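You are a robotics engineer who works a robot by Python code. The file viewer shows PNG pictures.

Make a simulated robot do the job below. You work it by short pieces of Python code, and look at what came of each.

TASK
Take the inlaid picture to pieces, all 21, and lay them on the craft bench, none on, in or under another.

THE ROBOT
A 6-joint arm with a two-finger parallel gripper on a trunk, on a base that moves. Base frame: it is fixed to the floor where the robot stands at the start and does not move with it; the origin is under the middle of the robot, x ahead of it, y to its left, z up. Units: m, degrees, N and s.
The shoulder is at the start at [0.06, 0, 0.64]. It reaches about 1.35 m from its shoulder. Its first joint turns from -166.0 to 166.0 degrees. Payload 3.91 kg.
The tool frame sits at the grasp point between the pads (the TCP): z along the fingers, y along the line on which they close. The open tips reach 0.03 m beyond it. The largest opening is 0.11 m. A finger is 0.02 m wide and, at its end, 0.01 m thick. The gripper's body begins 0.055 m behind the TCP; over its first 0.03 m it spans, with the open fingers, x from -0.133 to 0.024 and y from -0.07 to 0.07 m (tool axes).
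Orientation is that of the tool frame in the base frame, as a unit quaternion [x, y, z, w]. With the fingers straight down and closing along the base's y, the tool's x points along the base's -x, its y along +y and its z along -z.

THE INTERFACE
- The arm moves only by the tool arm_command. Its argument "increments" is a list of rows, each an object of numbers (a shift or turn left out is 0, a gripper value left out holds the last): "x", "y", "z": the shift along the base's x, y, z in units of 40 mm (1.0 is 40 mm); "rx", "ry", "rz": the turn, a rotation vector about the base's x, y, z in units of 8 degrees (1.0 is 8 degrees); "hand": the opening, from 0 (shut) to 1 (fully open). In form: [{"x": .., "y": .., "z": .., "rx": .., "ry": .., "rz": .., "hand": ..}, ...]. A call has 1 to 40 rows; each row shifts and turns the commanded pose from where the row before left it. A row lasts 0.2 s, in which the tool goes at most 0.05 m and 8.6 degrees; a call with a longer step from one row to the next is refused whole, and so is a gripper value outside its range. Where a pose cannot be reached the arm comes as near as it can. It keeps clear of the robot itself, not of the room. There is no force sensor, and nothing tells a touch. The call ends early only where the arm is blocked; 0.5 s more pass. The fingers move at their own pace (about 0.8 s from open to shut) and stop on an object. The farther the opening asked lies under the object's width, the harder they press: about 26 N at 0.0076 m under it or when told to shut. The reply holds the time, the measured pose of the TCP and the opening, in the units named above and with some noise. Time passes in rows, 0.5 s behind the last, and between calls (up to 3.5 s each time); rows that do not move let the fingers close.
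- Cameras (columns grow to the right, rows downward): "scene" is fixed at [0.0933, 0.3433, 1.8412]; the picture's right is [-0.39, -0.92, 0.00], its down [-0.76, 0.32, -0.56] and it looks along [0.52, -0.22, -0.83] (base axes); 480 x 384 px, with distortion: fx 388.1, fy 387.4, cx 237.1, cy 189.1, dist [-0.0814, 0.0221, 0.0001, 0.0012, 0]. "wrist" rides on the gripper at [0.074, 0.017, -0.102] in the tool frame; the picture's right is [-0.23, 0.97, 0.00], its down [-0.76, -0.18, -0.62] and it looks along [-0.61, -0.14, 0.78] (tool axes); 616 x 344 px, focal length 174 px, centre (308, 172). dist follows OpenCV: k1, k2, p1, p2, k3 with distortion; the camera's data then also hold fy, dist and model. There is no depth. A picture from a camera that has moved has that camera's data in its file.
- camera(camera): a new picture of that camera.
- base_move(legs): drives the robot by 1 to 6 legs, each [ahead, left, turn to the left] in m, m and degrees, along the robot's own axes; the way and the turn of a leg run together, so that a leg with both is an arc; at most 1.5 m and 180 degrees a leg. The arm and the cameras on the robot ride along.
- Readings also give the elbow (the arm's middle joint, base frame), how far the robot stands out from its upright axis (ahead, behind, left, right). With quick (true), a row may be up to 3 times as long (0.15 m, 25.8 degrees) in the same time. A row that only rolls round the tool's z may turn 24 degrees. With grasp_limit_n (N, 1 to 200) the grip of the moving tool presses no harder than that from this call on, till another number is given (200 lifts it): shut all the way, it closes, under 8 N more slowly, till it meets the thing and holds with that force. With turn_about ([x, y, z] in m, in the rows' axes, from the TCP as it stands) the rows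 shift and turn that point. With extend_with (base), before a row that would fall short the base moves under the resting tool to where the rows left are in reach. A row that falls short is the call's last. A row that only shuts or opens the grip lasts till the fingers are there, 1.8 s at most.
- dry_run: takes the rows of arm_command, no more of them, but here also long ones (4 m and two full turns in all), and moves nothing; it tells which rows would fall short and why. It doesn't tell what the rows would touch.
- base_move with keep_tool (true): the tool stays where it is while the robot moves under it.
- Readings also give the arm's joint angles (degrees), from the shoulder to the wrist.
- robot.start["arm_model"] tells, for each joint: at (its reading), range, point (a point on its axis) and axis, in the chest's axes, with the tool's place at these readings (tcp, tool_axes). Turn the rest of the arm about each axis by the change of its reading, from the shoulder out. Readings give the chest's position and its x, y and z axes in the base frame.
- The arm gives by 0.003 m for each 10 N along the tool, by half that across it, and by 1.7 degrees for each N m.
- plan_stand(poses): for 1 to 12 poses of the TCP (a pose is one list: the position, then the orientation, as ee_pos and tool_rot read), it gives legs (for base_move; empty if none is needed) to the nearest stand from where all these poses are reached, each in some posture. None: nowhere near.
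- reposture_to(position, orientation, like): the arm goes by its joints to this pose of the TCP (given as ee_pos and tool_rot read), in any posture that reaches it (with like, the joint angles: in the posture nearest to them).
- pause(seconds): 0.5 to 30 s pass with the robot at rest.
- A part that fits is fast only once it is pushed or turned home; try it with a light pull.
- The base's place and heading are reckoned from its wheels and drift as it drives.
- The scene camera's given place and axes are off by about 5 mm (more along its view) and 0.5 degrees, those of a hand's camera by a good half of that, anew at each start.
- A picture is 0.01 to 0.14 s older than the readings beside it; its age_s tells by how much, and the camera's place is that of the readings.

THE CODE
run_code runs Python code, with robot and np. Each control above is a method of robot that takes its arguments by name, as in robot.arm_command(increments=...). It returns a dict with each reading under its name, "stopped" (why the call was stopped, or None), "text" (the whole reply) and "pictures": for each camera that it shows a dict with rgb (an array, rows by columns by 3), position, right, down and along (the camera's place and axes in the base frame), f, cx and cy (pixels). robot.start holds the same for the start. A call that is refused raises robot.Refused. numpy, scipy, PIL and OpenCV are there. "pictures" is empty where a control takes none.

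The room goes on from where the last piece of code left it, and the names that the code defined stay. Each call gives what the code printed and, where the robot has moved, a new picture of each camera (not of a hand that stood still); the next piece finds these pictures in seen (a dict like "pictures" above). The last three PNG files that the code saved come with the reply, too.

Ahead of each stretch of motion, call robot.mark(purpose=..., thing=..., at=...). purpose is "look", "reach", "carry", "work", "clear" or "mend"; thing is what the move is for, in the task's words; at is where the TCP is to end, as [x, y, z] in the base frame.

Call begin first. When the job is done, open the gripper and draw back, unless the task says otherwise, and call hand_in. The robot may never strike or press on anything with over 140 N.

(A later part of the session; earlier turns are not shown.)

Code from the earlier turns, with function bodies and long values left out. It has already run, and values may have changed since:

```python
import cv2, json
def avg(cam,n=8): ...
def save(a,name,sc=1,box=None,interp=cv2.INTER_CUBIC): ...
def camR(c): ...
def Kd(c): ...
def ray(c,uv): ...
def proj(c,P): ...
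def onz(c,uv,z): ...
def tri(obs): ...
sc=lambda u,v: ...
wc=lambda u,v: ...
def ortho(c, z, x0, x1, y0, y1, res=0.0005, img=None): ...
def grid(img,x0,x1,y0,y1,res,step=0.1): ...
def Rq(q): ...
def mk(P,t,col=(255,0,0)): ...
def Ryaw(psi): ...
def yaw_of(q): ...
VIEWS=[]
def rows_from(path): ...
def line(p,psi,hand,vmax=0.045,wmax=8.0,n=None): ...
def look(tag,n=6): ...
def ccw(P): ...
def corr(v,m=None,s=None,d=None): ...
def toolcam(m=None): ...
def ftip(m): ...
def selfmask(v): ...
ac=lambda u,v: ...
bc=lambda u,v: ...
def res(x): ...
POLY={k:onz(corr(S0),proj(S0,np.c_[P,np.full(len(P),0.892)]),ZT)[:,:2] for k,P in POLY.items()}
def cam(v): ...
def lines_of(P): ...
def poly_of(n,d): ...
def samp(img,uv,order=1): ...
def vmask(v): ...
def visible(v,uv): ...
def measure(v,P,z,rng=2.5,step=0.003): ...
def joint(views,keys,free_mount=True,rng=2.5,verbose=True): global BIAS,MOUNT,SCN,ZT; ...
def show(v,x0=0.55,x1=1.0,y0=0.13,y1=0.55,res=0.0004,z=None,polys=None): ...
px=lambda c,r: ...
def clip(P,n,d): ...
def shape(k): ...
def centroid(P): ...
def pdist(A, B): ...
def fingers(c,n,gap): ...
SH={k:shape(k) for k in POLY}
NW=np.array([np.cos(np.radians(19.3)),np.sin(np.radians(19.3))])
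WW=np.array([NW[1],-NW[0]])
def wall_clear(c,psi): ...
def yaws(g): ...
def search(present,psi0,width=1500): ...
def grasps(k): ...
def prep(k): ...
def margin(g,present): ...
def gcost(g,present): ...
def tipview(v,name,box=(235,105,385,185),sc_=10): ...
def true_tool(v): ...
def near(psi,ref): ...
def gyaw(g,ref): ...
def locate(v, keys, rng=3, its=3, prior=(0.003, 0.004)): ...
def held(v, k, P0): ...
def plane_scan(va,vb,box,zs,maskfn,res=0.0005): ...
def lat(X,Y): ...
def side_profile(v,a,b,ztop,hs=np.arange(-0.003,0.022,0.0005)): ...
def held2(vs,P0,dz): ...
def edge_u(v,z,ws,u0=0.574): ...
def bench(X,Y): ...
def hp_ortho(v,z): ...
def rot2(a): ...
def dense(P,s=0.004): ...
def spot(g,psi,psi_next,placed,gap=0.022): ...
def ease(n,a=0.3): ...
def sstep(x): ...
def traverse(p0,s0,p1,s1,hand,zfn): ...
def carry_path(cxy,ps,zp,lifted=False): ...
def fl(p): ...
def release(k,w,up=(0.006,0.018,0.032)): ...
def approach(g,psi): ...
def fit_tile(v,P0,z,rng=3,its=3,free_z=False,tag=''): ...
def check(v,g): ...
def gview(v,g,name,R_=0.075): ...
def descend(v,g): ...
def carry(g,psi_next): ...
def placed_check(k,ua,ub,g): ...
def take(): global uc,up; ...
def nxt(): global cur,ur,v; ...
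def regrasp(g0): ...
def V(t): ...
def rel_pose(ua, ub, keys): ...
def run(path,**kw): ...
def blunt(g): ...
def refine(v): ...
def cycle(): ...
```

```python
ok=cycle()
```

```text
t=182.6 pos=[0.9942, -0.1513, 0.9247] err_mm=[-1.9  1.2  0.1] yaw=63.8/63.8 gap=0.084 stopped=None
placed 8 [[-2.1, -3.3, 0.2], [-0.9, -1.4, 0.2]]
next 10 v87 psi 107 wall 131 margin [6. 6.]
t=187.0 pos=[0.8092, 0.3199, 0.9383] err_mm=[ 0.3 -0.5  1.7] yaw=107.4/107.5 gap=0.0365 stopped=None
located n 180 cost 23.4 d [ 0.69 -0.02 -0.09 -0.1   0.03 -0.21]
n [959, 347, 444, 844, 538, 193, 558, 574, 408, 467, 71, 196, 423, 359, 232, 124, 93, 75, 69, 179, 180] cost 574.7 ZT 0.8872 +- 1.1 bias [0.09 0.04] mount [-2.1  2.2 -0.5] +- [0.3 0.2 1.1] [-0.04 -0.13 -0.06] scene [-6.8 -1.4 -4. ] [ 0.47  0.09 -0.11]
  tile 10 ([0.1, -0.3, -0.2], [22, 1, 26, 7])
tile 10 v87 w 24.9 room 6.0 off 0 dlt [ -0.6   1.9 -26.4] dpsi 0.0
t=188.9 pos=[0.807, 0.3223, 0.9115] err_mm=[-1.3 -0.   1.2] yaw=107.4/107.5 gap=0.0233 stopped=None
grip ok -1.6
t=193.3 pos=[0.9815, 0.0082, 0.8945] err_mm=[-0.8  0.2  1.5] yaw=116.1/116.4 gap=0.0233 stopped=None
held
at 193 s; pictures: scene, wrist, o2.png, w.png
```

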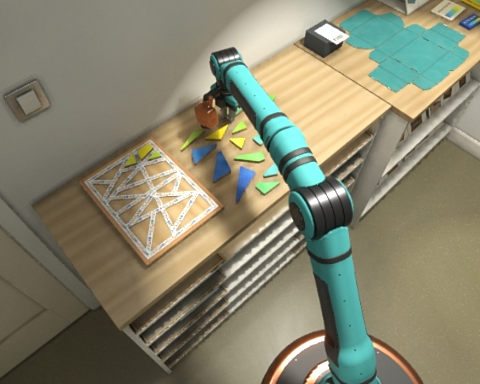

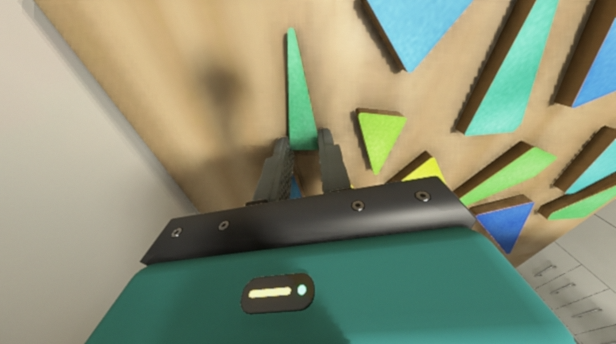

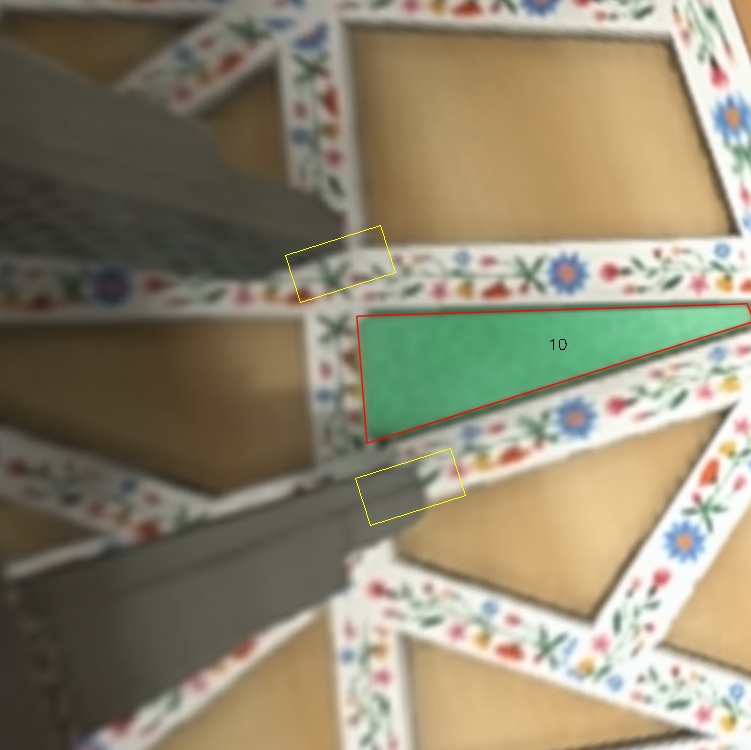

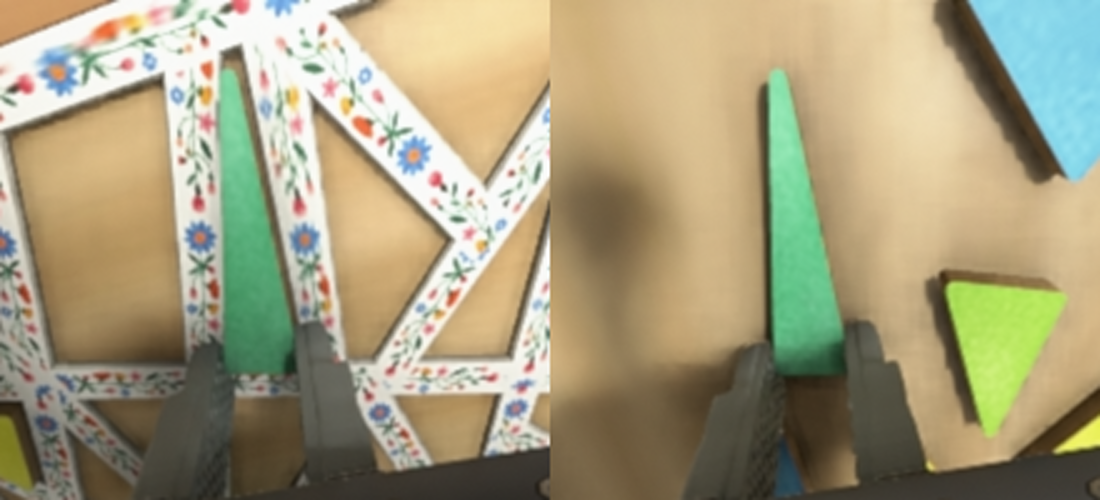

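```python
ok=cycle()
```

```text
t=194.8 pos=[0.98, 0.0099, 0.9265] err_mm=[-2.3  1.9  1.5] yaw=116.1/116.4 gap=0.0353 stopped=None
placed 10 [[1.1, -1.2, -0.6], [1.0, -2.3, -0.3]]
next 1 v104 psi 125 wall 14 margin [3.1 3.1]
t=197.9 pos=[0.9308, 0.3258, 0.9383] err_mm=[-0.6  0.2  1.6] yaw=125.0/125.3 gap=0.0413 stopped=None
located n 106 cost 16.0 d [-1.04  0.01 -0.79 -0.01  0.01  0.03]
n [958, 348, 443, 844, 539, 193, 558, 574, 408, 466, 71, 196, 423, 358, 232, 124, 93, 75, 69, 179, 179, 106] cost 584.8 ZT 0.8872 +- 1.1 bias [0.09 0.05] mount [-2.1  2.2 -0.5] +- [0.2 0.2 1.1] [-0.04 -0.13 -0.05] scene [-6.9 -1.3 -3.9] [ 0.46  0.09 -0.11]
  tile 1 ([0.0, 0.0, -0.9], [10, 7, 15, 12])
  tile 2 ([0.2, 0.1, 0.2], [8, 8, 9])
  tile 3 ([0.0, -0.2, -0.1], [12, 13, 12])
tile 1 v104 w 35.3 room 3.1 off 0 dlt [ -0.3   0.6 -26. ] dpsi 0.19
t=199.5 pos=[0.9294, 0.3287, 0.9102] err_mm=[-1.7  2.5 -0.5] yaw=125.5/125.5 gap=0.0341 stopped=None
grip ok -1.2
t=204.8 pos=[1.0452, -0.0911, 0.8953] err_mm=[-1.9  1.2  1.8] yaw=125.6/125.5 gap=0.0341 stopped=None
held
at 205 s; pictures: scene, wrist, o2.png, w.png
```

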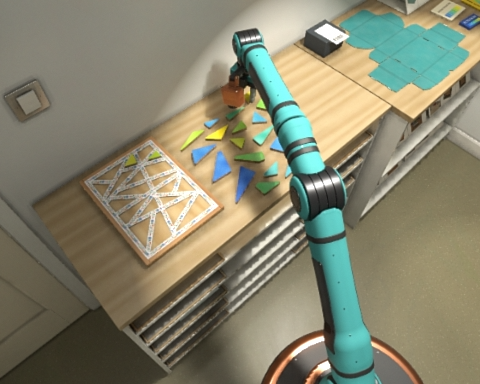

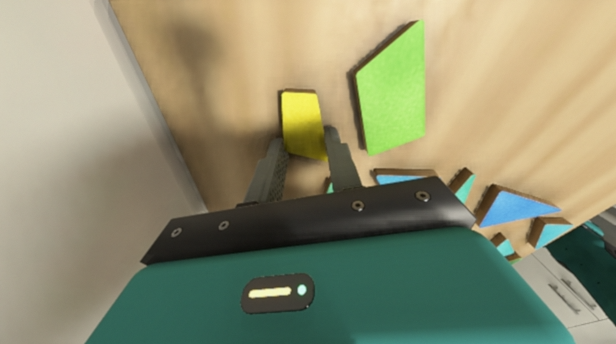

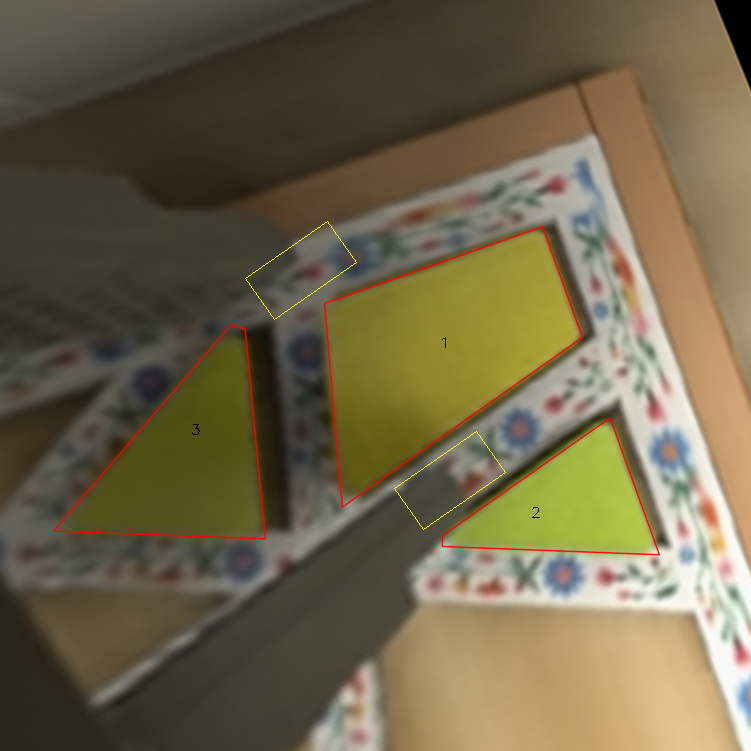

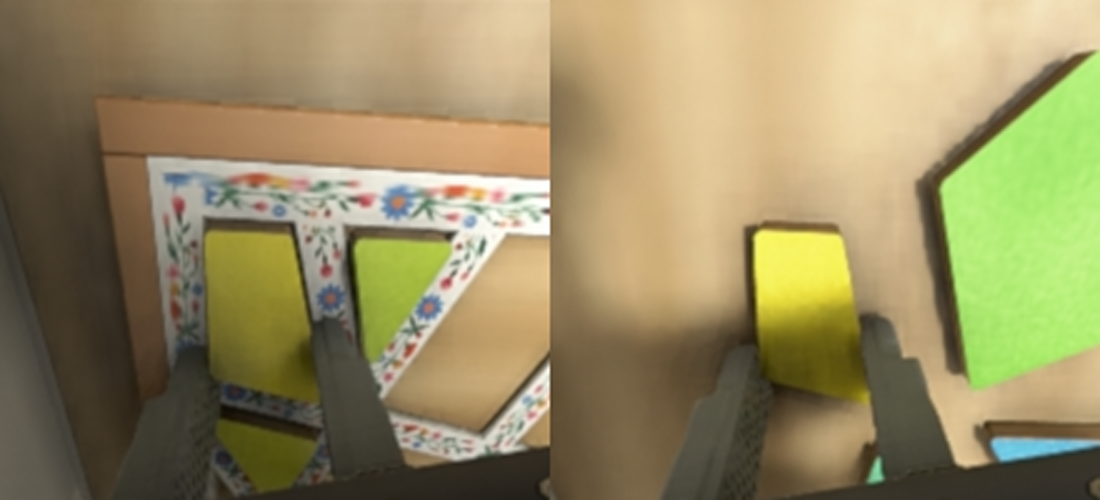

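```python
ok=cycle()
```

```text
t=206.3 pos=[1.0457, -0.0889, 0.928] err_mm=[-1.4  3.4  2.5] yaw=125.6/125.5 gap=0.0458 stopped=None
placed 1 [[0.1, -0.8, 0.3], [2.2, -0.8, 0.3]]
next 2 v68 psi 125 wall 53 margin [6. 6.]
t=209.9 pos=[0.9054, 0.2799, 0.9376] err_mm=[-1.8  2.9  0.9] yaw=125.1/125.1 gap=0.04 stopped=None
located n 30 cost 2.6 d [-0.13  0.16 -2.13 -0.   -0.   -0.02]
n [958, 348, 443, 844, 539, 193, 558, 574, 408, 466, 71, 197, 423, 358, 232, 124, 93, 75, 69, 180, 179, 106, 30] cost 587.5 ZT 0.8873 +- 1.1 bias [0.09 0.05] mount [-2.1  2.3 -0.5] +- [0.2 0.2 1.1] [-0.04 -0.13 -0.06] scene [-6.9 -1.3 -3.9] [ 0.47  0.08 -0.11]
  tile 2 ([-0.0, 0.1, 0.2], [7, 11, 12])
tile 2 v68 w 27.0 room 6.6 off 0 dlt [  1.7  -0.  -27.1] dpsi 0.13
t=211.6 pos=[0.9047, 0.279, 0.9099] err_mm=[-4.3  2.   0.3] yaw=125.1/125.2 gap=0.0257 stopped=None
grip ok -1.3
t=215.5 pos=[0.6432, 0.0573, 0.8934] err_mm=[-4.4  1.2  1.1] yaw=131.7/131.4 gap=0.0257 stopped=None
held
at 216 s; pictures: scene, wrist, o2.png, w.png
```

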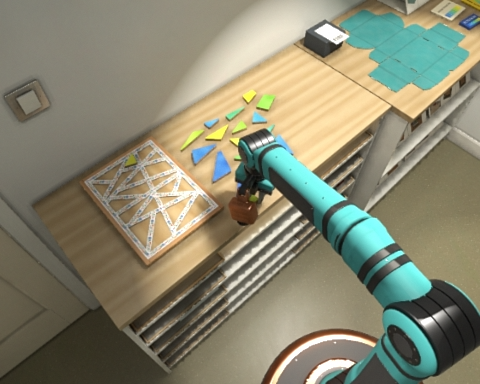

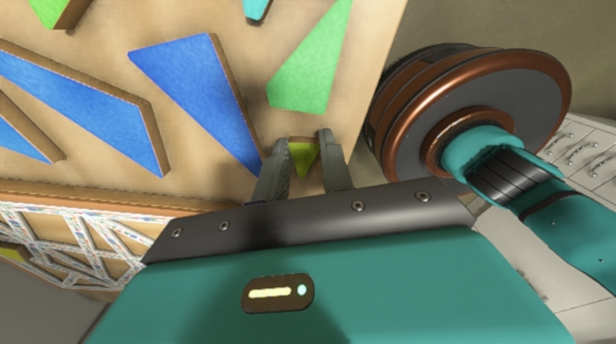

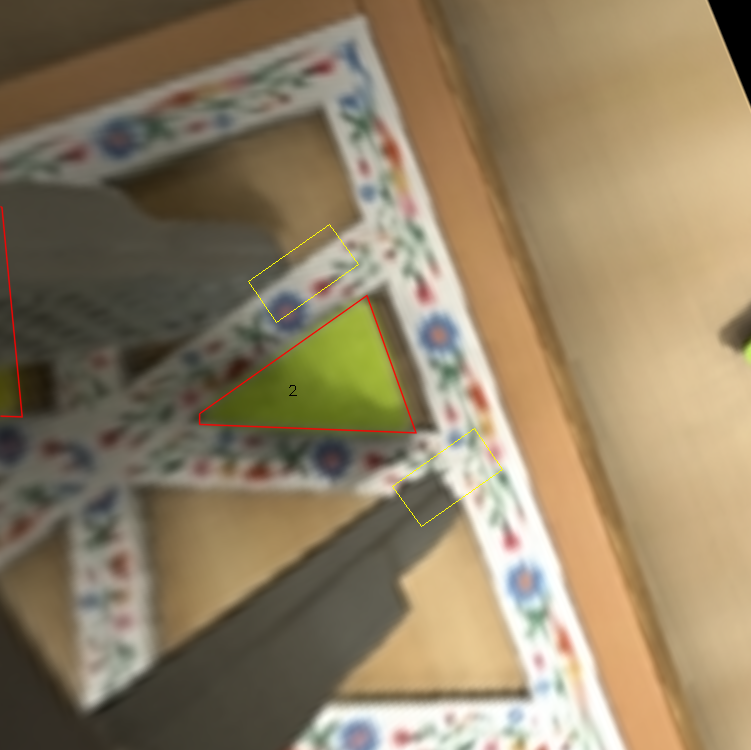

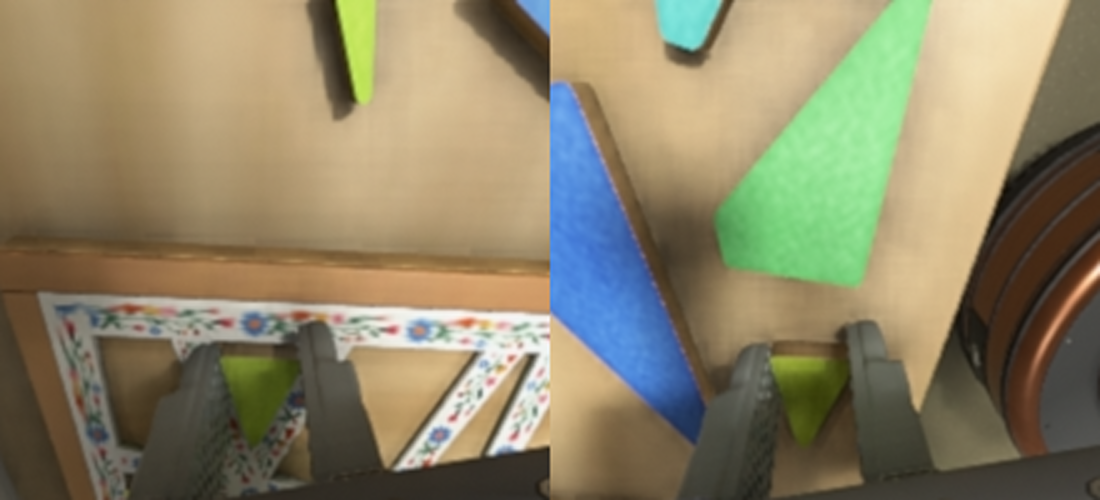

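```python
ok=cycle()
```

```text
t=217.6 pos=[0.6444, 0.0576, 0.9254] err_mm=[-3.2  1.5  1.1] yaw=131.7/131.4 gap=0.0377 stopped=None
placed 2 [[-2.5, -1.0, 0.5], [-1.0, -0.5, 0.4]]
next 3 v82 psi 139 wall 24 margin [6. 6.]
t=220.6 pos=[0.9065, 0.3605, 0.9346] err_mm=[-3.2  0.1 -2.2] yaw=139.4/139.4 gap=0.0448 stopped=None
located n 42 cost 3.2 d [ 0.07  0.79 -1.72  0.01 -0.   -0.03]
n [957, 348, 442, 843, 538, 193, 558, 574, 408, 467, 71, 197, 422, 358, 232, 124, 93, 75, 69, 179, 178, 106, 30, 42] cost 593.0 ZT 0.8873 +- 1.1 bias [0.09 0.04] mount [-2.1  2.2 -0.5] +- [0.2 0.2 1.1] [-0.04 -0.13 -0.06] scene [-6.9 -1.3 -3.9] [ 0.46  0.09 -0.11]
  tile 3 ([-0.0, -0.0, 0.1], [13, 17, 12])
tile 3 v82 w 33.2 room 6.0 off 0 dlt [  1.9   0.2 -23.9] dpsi 0.07
t=222.9 pos=[0.9078, 0.3616, 0.9138] err_mm=[-3.8  1.   0.9] yaw=139.4/139.4 gap=0.0309 stopped=None
grip ok -2.3
t=228.8 pos=[0.7269, -0.1644, 0.8953] err_mm=[-2.5  1.  -0.3] yaw=139.4/139.4 gap=0.0309 stopped=None
held
at 229 s; pictures: scene, wrist, o2.png, w.png
```

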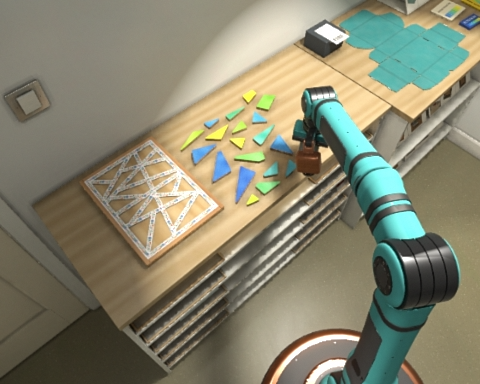

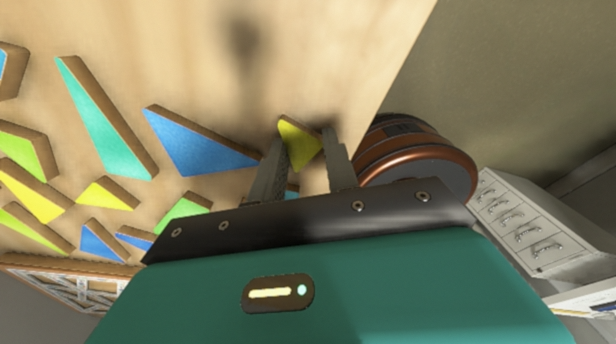

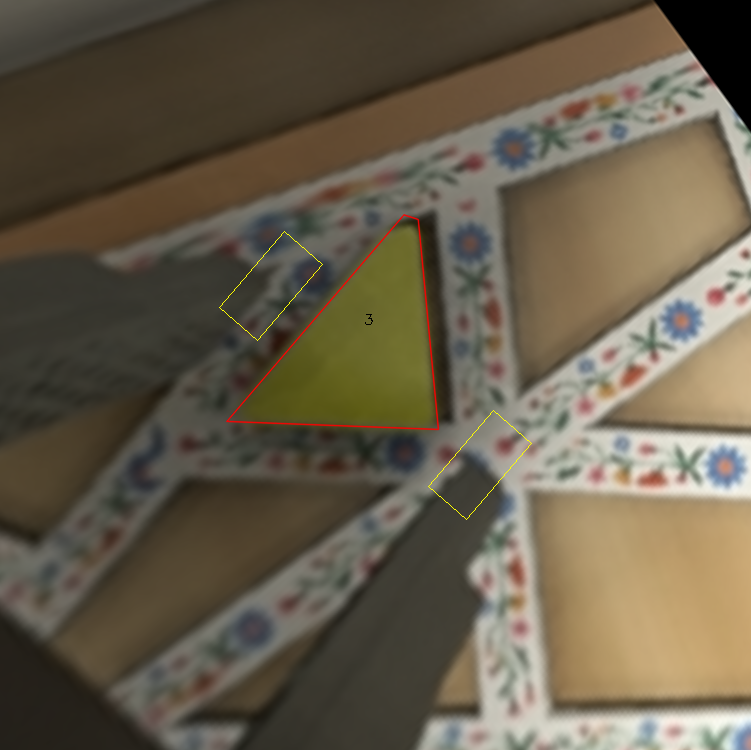

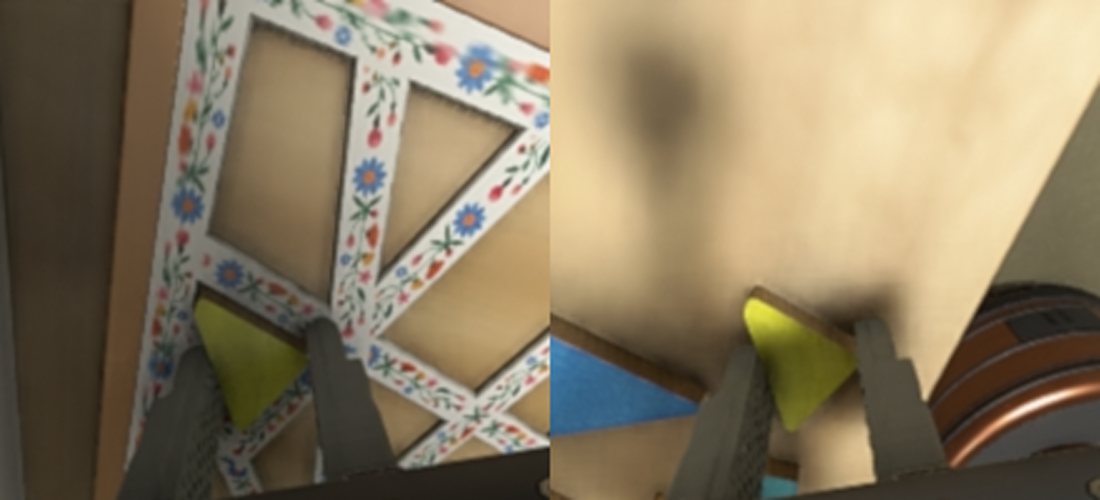

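```python
S4,_=avg('scene',12);S4['d']=np.zeros(6)
ZL=0.8805
res=0.00025
U,Wv=np.meshgrid(np.arange(1.06,0.645,-res),np.arange(-0.225,0.09,res),indexing='ij')
Pxy=U[...,None]*NW+Wv[...,None]*WW;P3=np.c_[Pxy.reshape(-1,2),np.full(U.size,ZL)]
tilemask={}
for k in SH:
    n,d=lines_of(SH[k]);tilemask[k]=(P3[:,:2]@n.T-d).max(1)<0.006
bestq=np.full(U.size,-1e9);mos=np.zeros((U.size,3),np.float32)
for u in VIEWS:
    if u['tag'][0]!='h' and u['tag']!='b': continue
    c=cam(u);uv=proj(c,P3);ok=visible(u,uv)
    dv=P3-c['position'];dist=np.linalg.norm(dv,axis=1);q=-dist-0.5*np.linalg.norm(dv[:,:2],axis=1)
    for k in SH:
        if k not in u.get('gone',()): q=q-tilemask[k]*0.15
    sel=ok&(q>bestq);bestq[sel]=q[sel]
    img=cv2.remap(u['rgb'].astype(np.float32),*[np.nan_to_num(uv[:,i],nan=-9).astype(np.float32).reshape(U.shape) for i in(0,1)],cv2.INTER_CUBIC).reshape(-1,3)
    mos[sel]=img[sel]
save(255*(np.clip(mos.reshape(U.shape+(3,)),0,255)/255)**0.8,'o1.png')
save(S4['rgb'],'s.png',8,(70,125,235,275))
save(np.vstack([V('c1')['rgb'][25:110,225:420],V('c20')['rgb'][0:85,225:420]]),'w.png',8)
```

```text
at 229 s; pictures: o1.png, s.png, w.png
```

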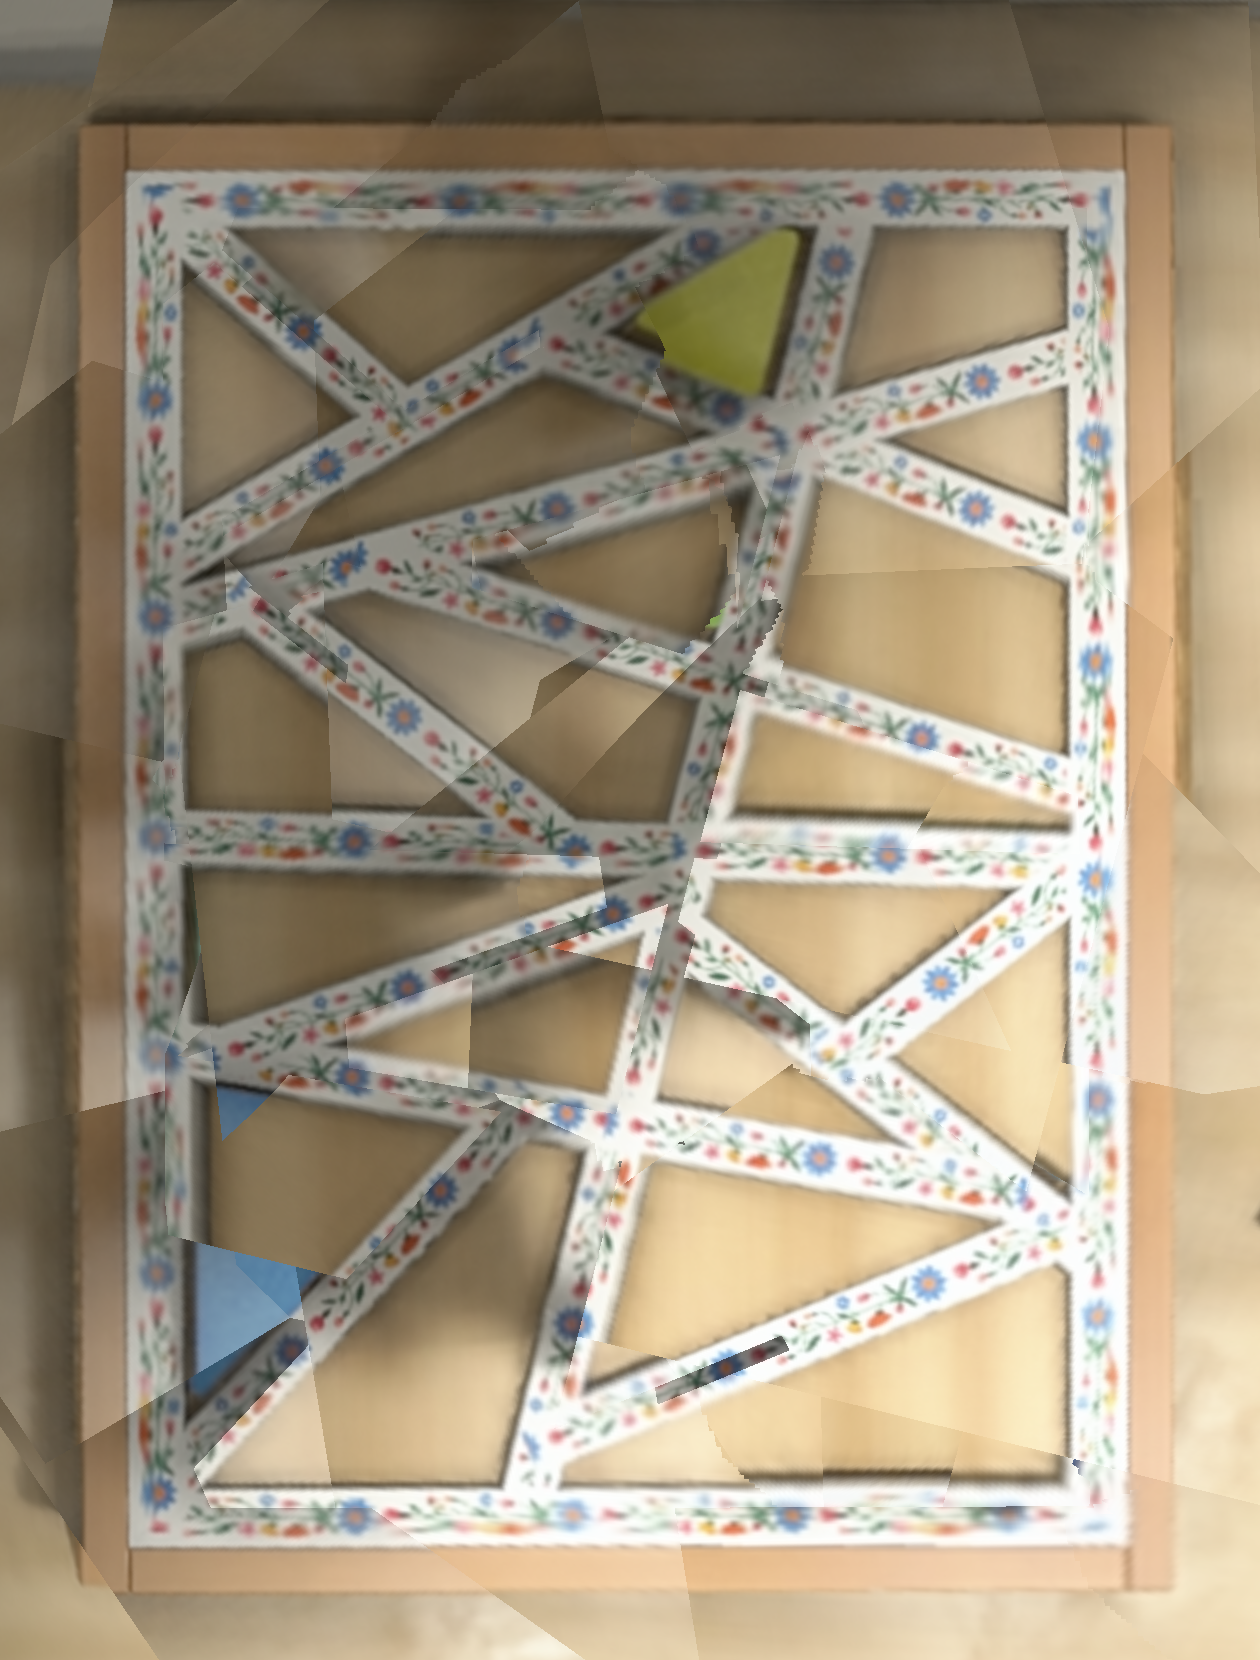

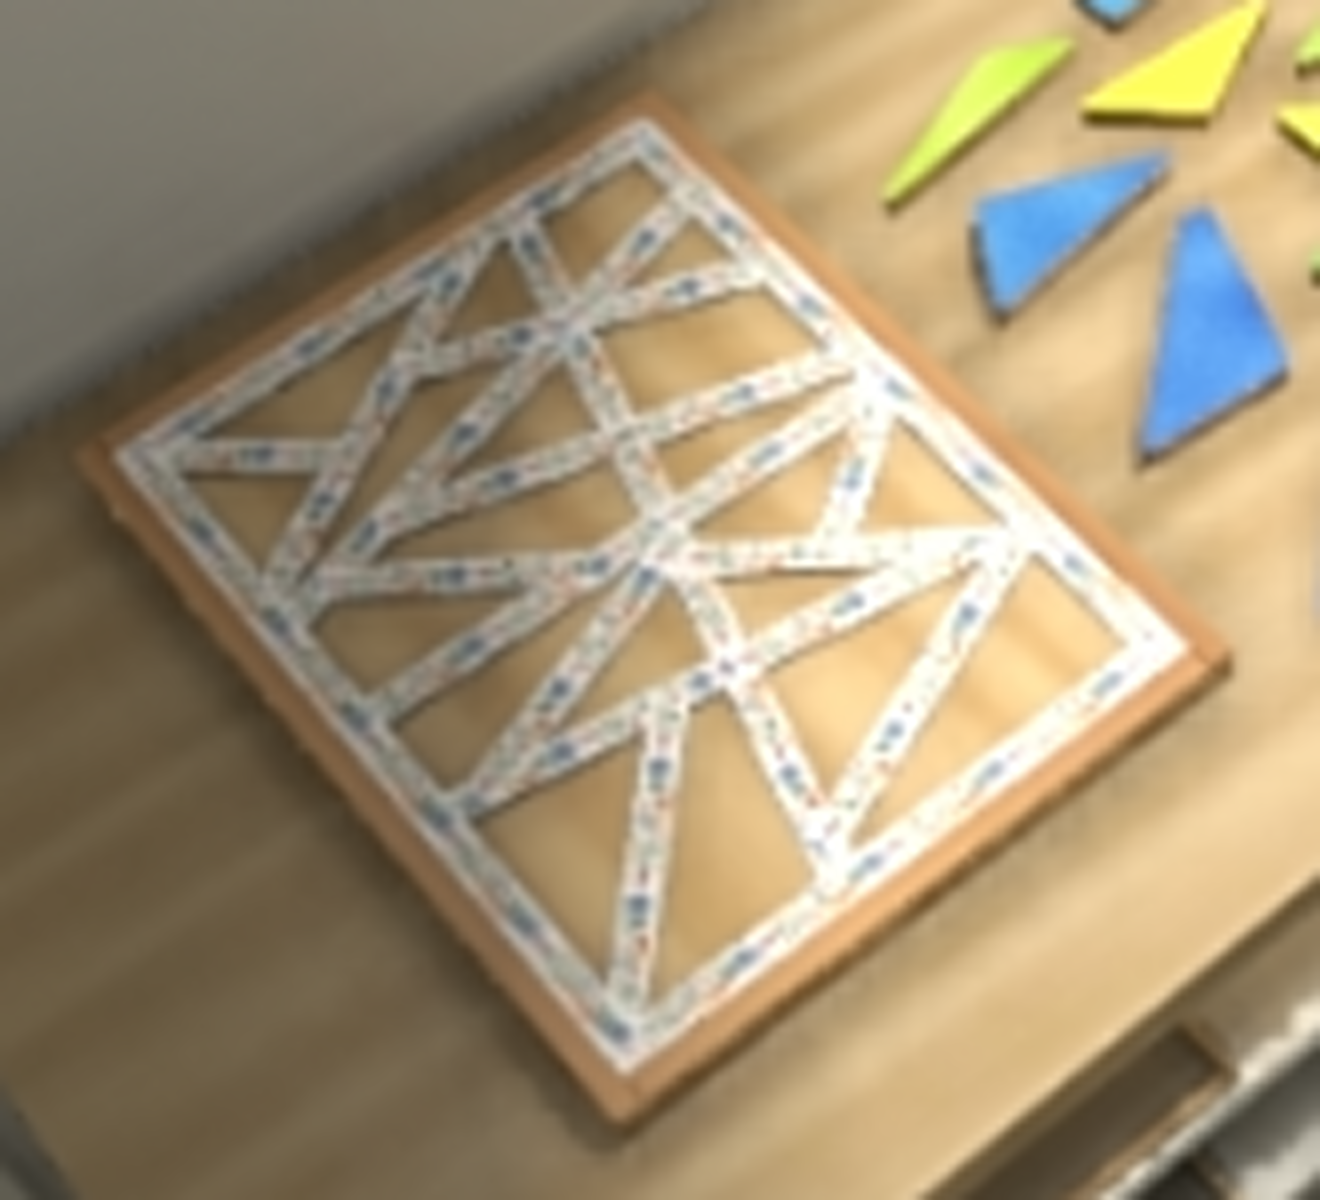

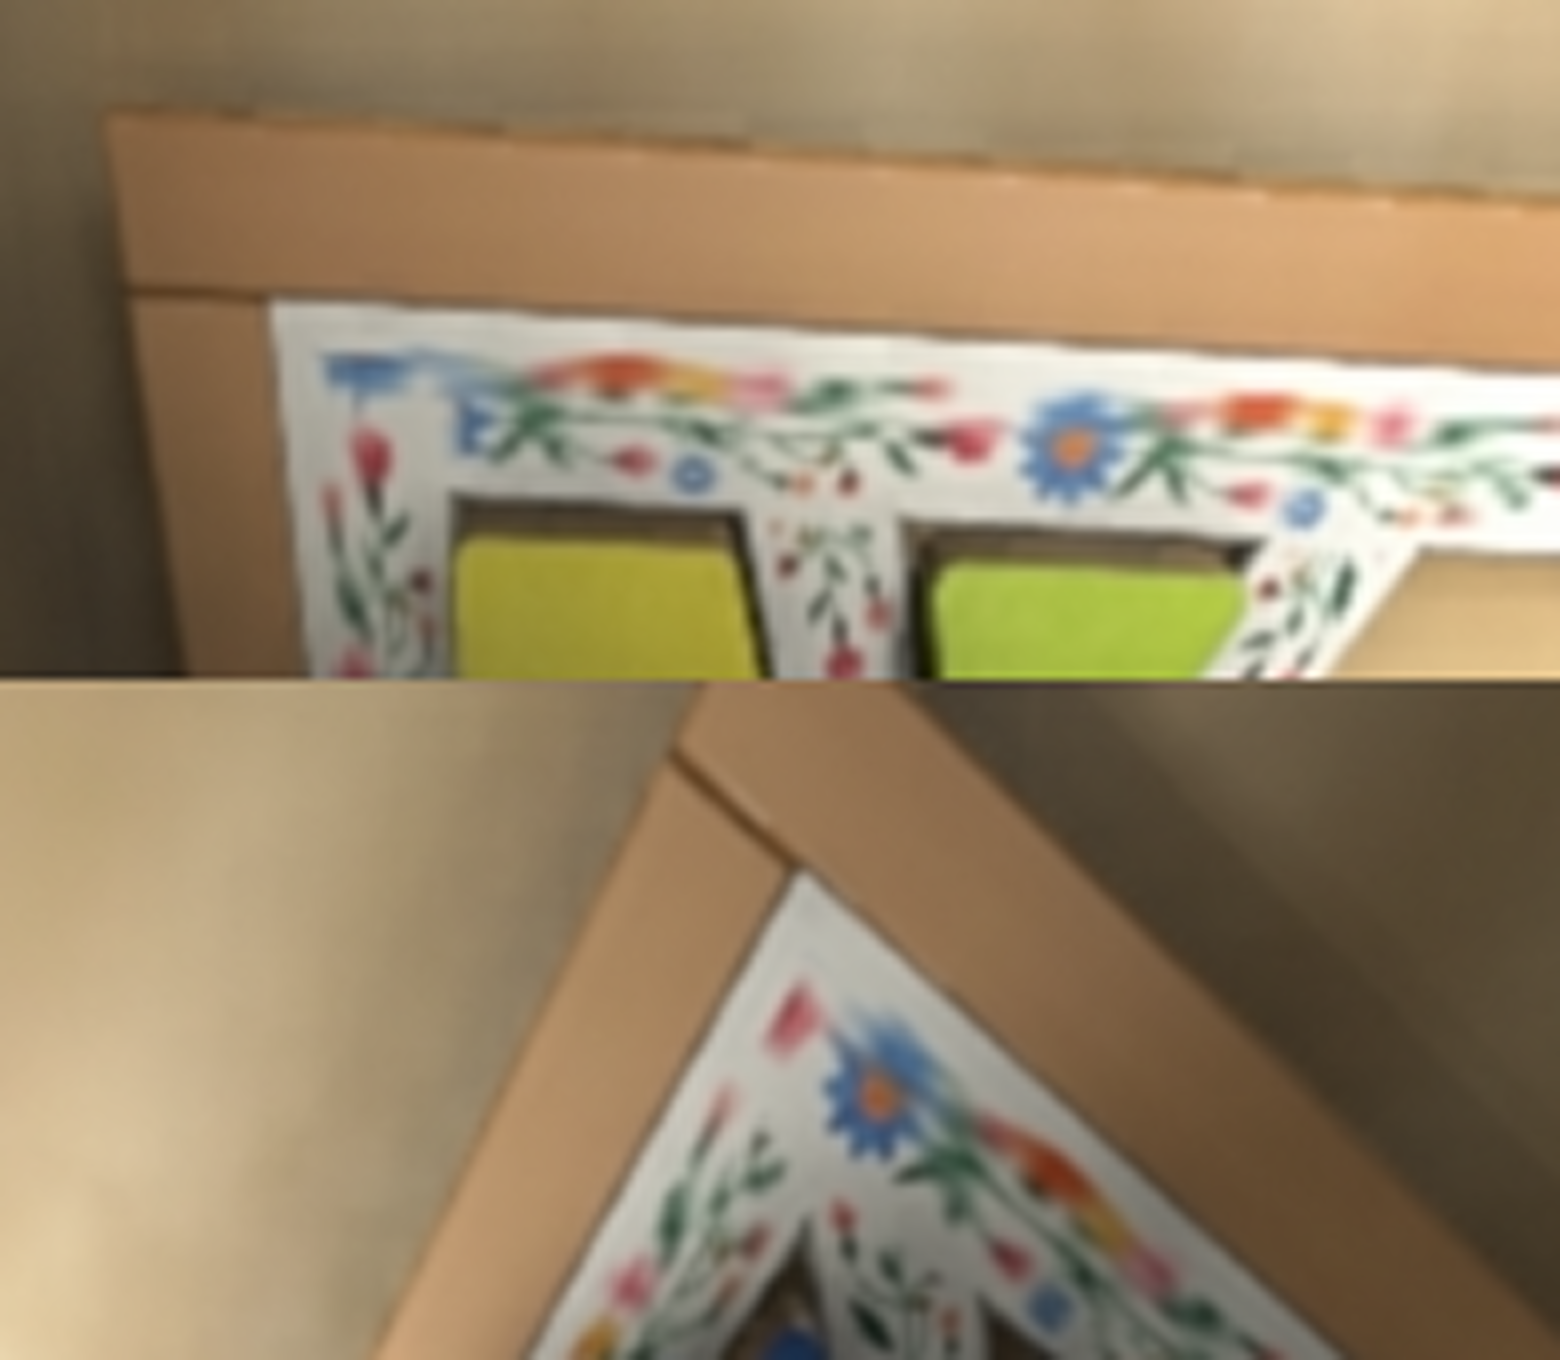

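```python
def sideview(u,which,res=0.0002):
    zs=np.arange(0.895,0.845,-res)
    if which=='R': a=np.arange(0.65,1.04,res*1.3);P=lambda A,Z:np.stack([*(np.moveaxis(A[...,None]*NW+0.0678*WW,-1,0)),Z],-1)
    elif which=='F': a=np.arange(-0.25,0.14,res*1.3);P=lambda A,Z:np.stack([*(np.moveaxis(0.6625*NW+A[...,None]*WW,-1,0)),Z],-1)
    else: a=np.arange(0.65,1.04,res*1.3);P=lambda A,Z:np.stack([*(np.moveaxis(A[...,None]*NW-0.205*WW,-1,0)),Z],-1)
    A,Z=np.meshgrid(a,zs);uv=np.nan_to_num(proj(cam(u),P(A,Z).reshape(-1,3)),nan=-9).astype(np.float32).reshape(A.shape+(2,))
    o=cv2.remap(u['rgb'].astype(np.float32),uv[...,0],uv[...,1],cv2.INTER_CUBIC)
    o=np.ascontiguousarray((255*(np.clip(o,0,255)/255)**0.75).astype(np.uint8))[:,:1500]
    o=np.ascontiguousarray(o)
    for z in(0.8805,0.876,0.858): cv2.line(o,(0,int((0.895-z)/res)),(30,int((0.895-z)/res)),(255,0,0),1)
    cv2.putText(o,u['tag']+which,(40,20),0,0.6,(255,0,0),2)
    return o
save(np.vstack([sideview(V(t),w_) for t,w_ in(('p2','R'),('p18','R'),('p20','R'),('start','R'),('p12','R'),('c14','L'))]),'o1.png')
save(V('p2')['rgb'][150:300,0:240],'w.png',6.5)
```

```text
at 229 s; pictures: o1.png, w.png
```

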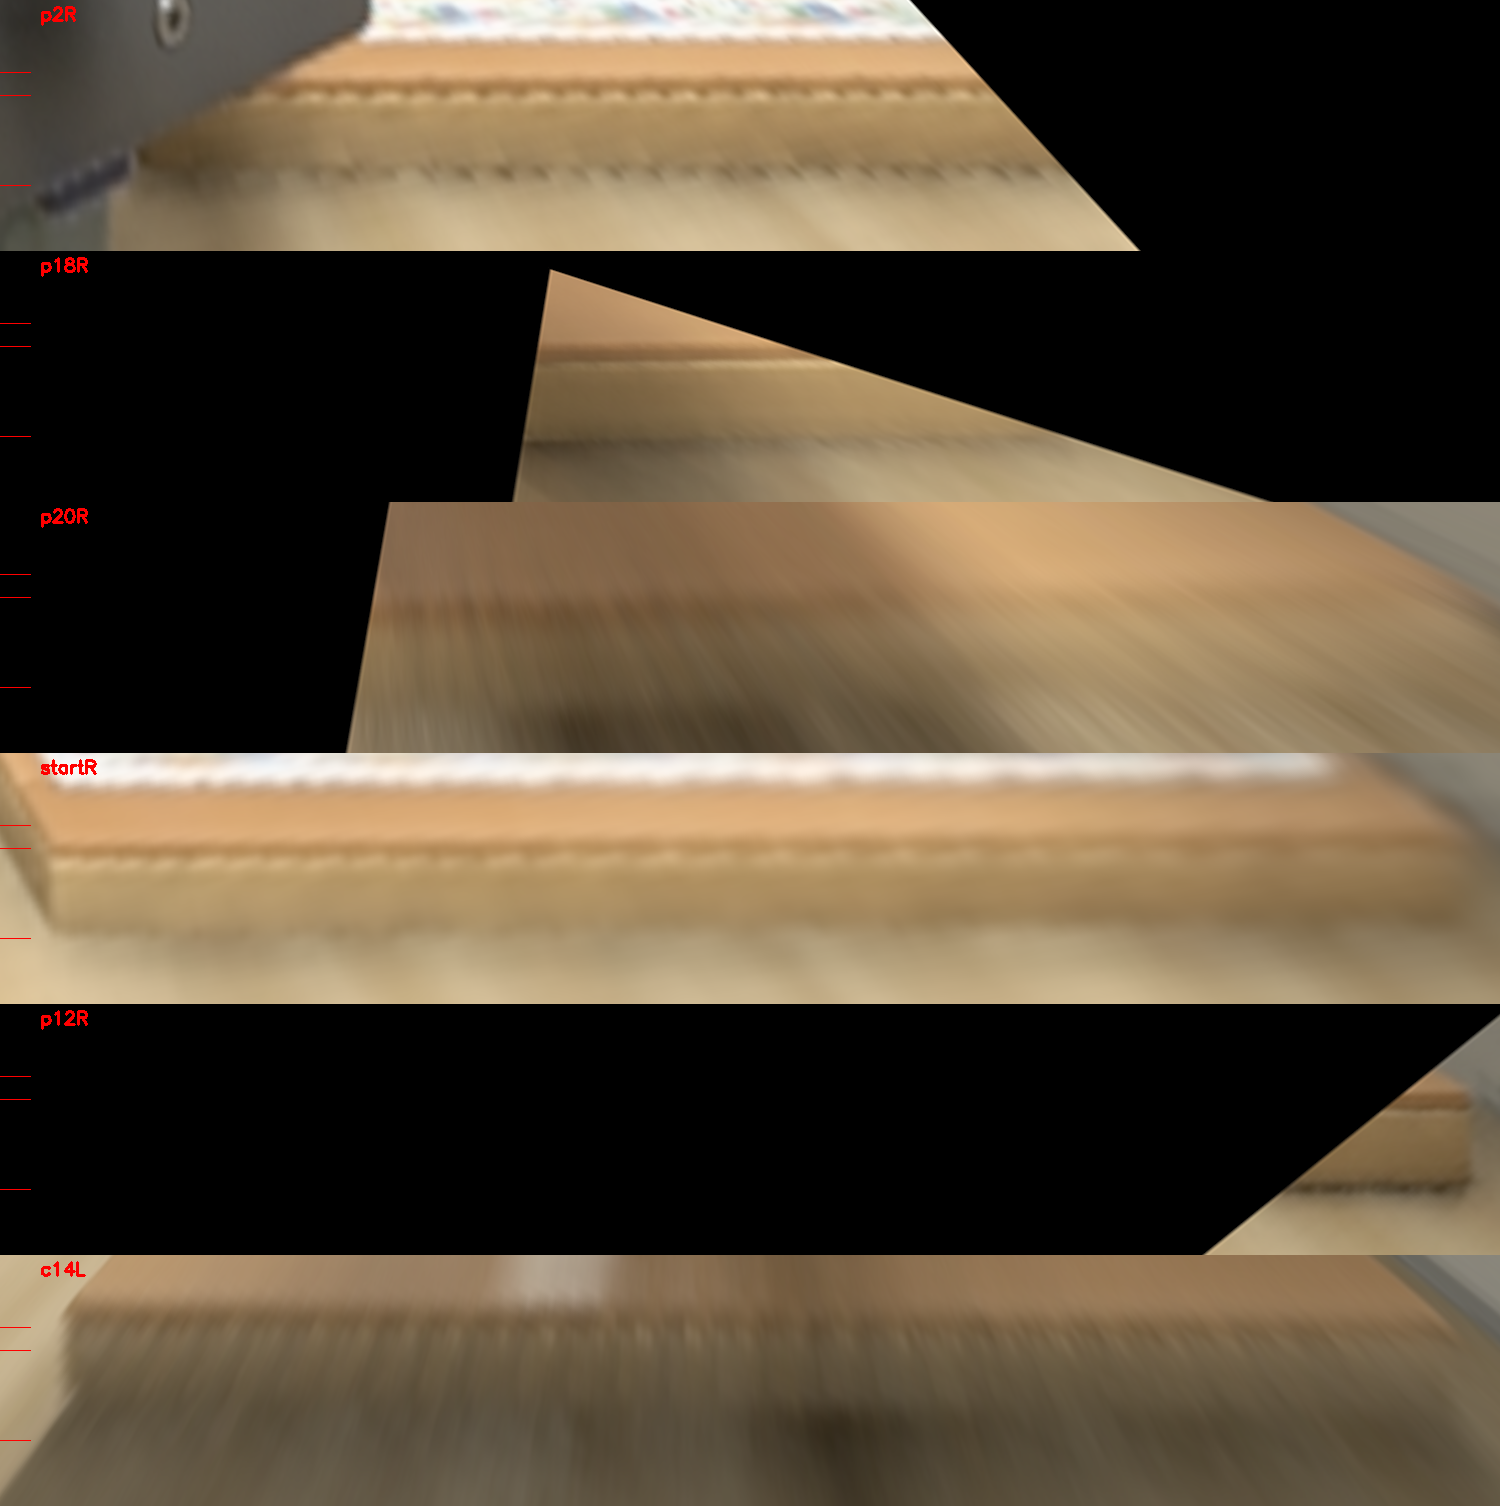

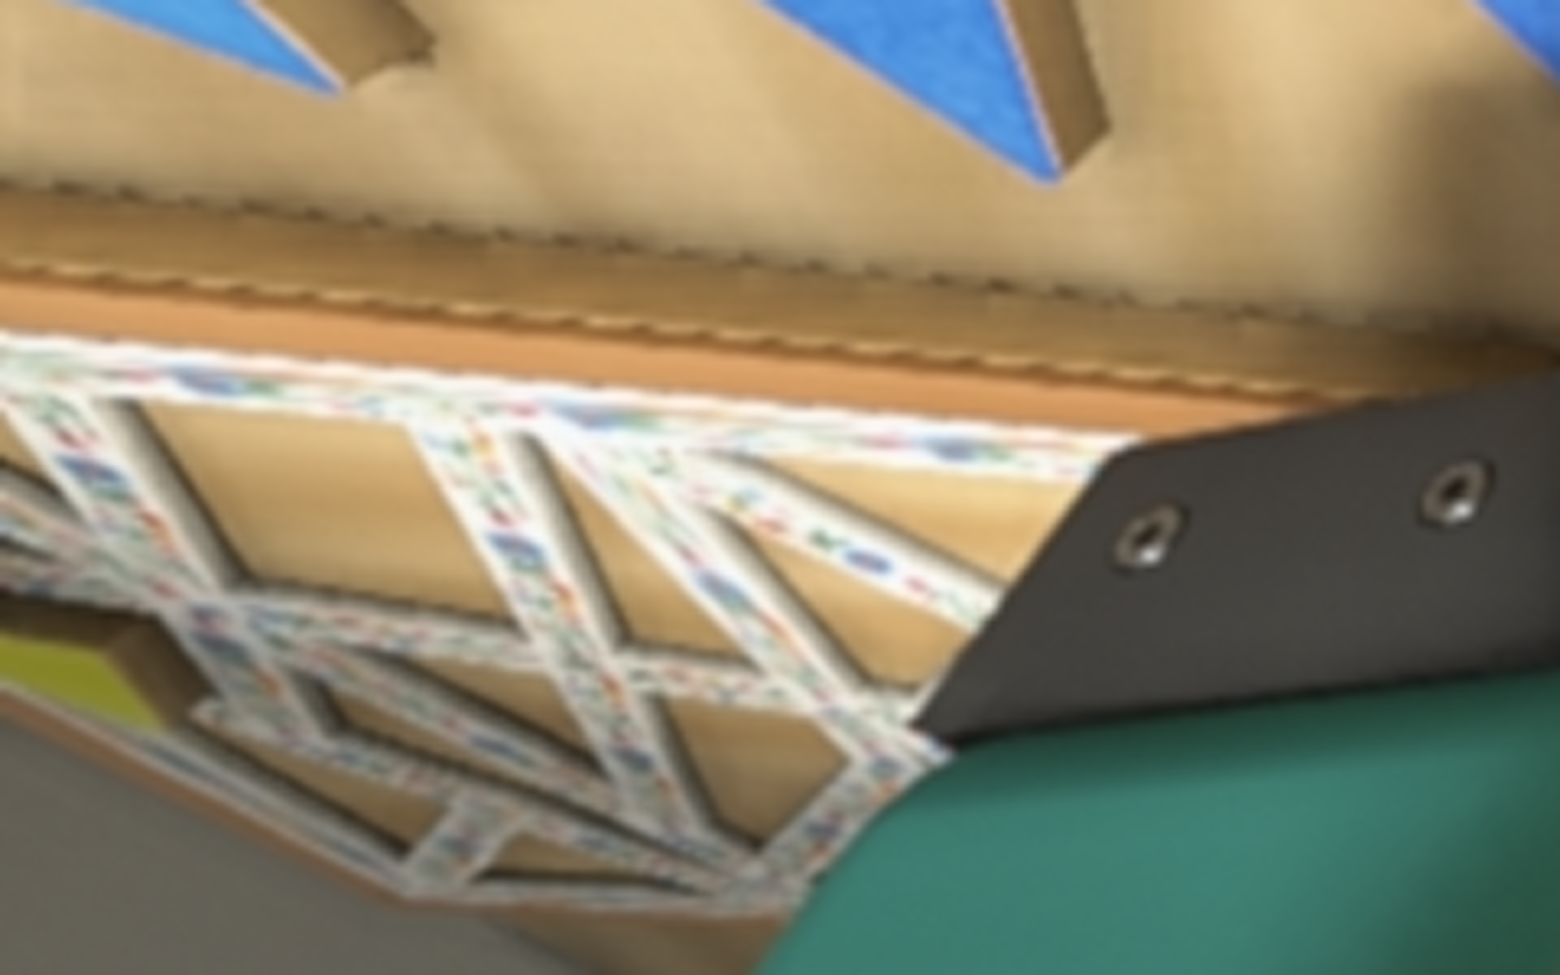

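```python
def offs(P,e):
    n,d=lines_of(P);return poly_of(n,d+e)
POCK={k:offs(POLY[k],0.0016) for k in POLY}
for t in('c10','c8'):
    u=V(t)
    u['d']=np.zeros(6)
# main rib between pockets 9 and 10
n9,d9=lines_of(POCK[9]);i9=np.argmin(n9[:,1]);n10,d10=lines_of(POCK[10]);i10=np.argmax(n10[:,1])
print(n9[i9],n10[i10])
nr=(n10[i10]-n9[i9]);nr/=np.linalg.norm(nr);tr=np.array([nr[1],-nr[0]])
e10=POCK[10][[i10,(i10+1)%4]];mid=e10.mean(0)
wr=(d9[i9]-n9[i9]@mid)/(n9[i9]@nr);print('rib width',wr)
def room(c,gap):
    out=[]
    for F_,k in zip(fingers(c,nr,gap),(9,10)):
        n,d=lines_of(POCK[k]);out.append((d-F_@n.T).min(0))
    return out
for s_ in(-0.001,0,0.001,0.002):
    c=mid+nr*wr/2+tr*s_;print(s_,np.round(c,4),[np.round(r_*1000,1) for r_ in room(c,wr+0.005)])
RIB=dict(k=21,c=mid+nr*wr/2+tr*0.001,n=nr,w=wr)
out=[]
for t in('h10','h8'):
    x0,x1,y0,y1=RIB['c'][0]-.06,RIB['c'][0]+.06,RIB['c'][1]-.07,RIB['c'][1]+.07
    pl={k:POCK[k] for k in(7,8,9,10,11,14,15)};pl.update({100+i:F_ for i,F_ in enumerate(fingers(RIB['c'],nr,wr+0.005))})
    out.append(show(V(t),x0,x1,y0,y1,0.0002,z=ZL,polys=pl))
save(np.hstack(out),'o1.png')
```

```text
[ 0.09645095 -0.99533774] [-0.07968056  0.99682045]
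rib width 0.01296475962944484
-0.001 [0.8041 0.3317] [array([ 7. ,  2.4,  6.9, 14.9]), array([ 0.8, 66. ,  4.9,  2.4])]
0 [0.8051 0.3318] [array([ 8. ,  2.4,  5.9, 15.8]), array([ 1.8, 65.7,  3.9,  2.4])]
0.001 [0.8061 0.3318] [array([ 9. ,  2.4,  4.9, 16.7]), array([ 2.8, 65.4,  2.9,  2.4])]
0.002 [0.8071 0.3319] [array([ 9.9,  2.4,  3.9, 17.6]), array([ 3.7, 65.2,  1.9,  2.4])]
at 229 s; pictures: o1.png
```

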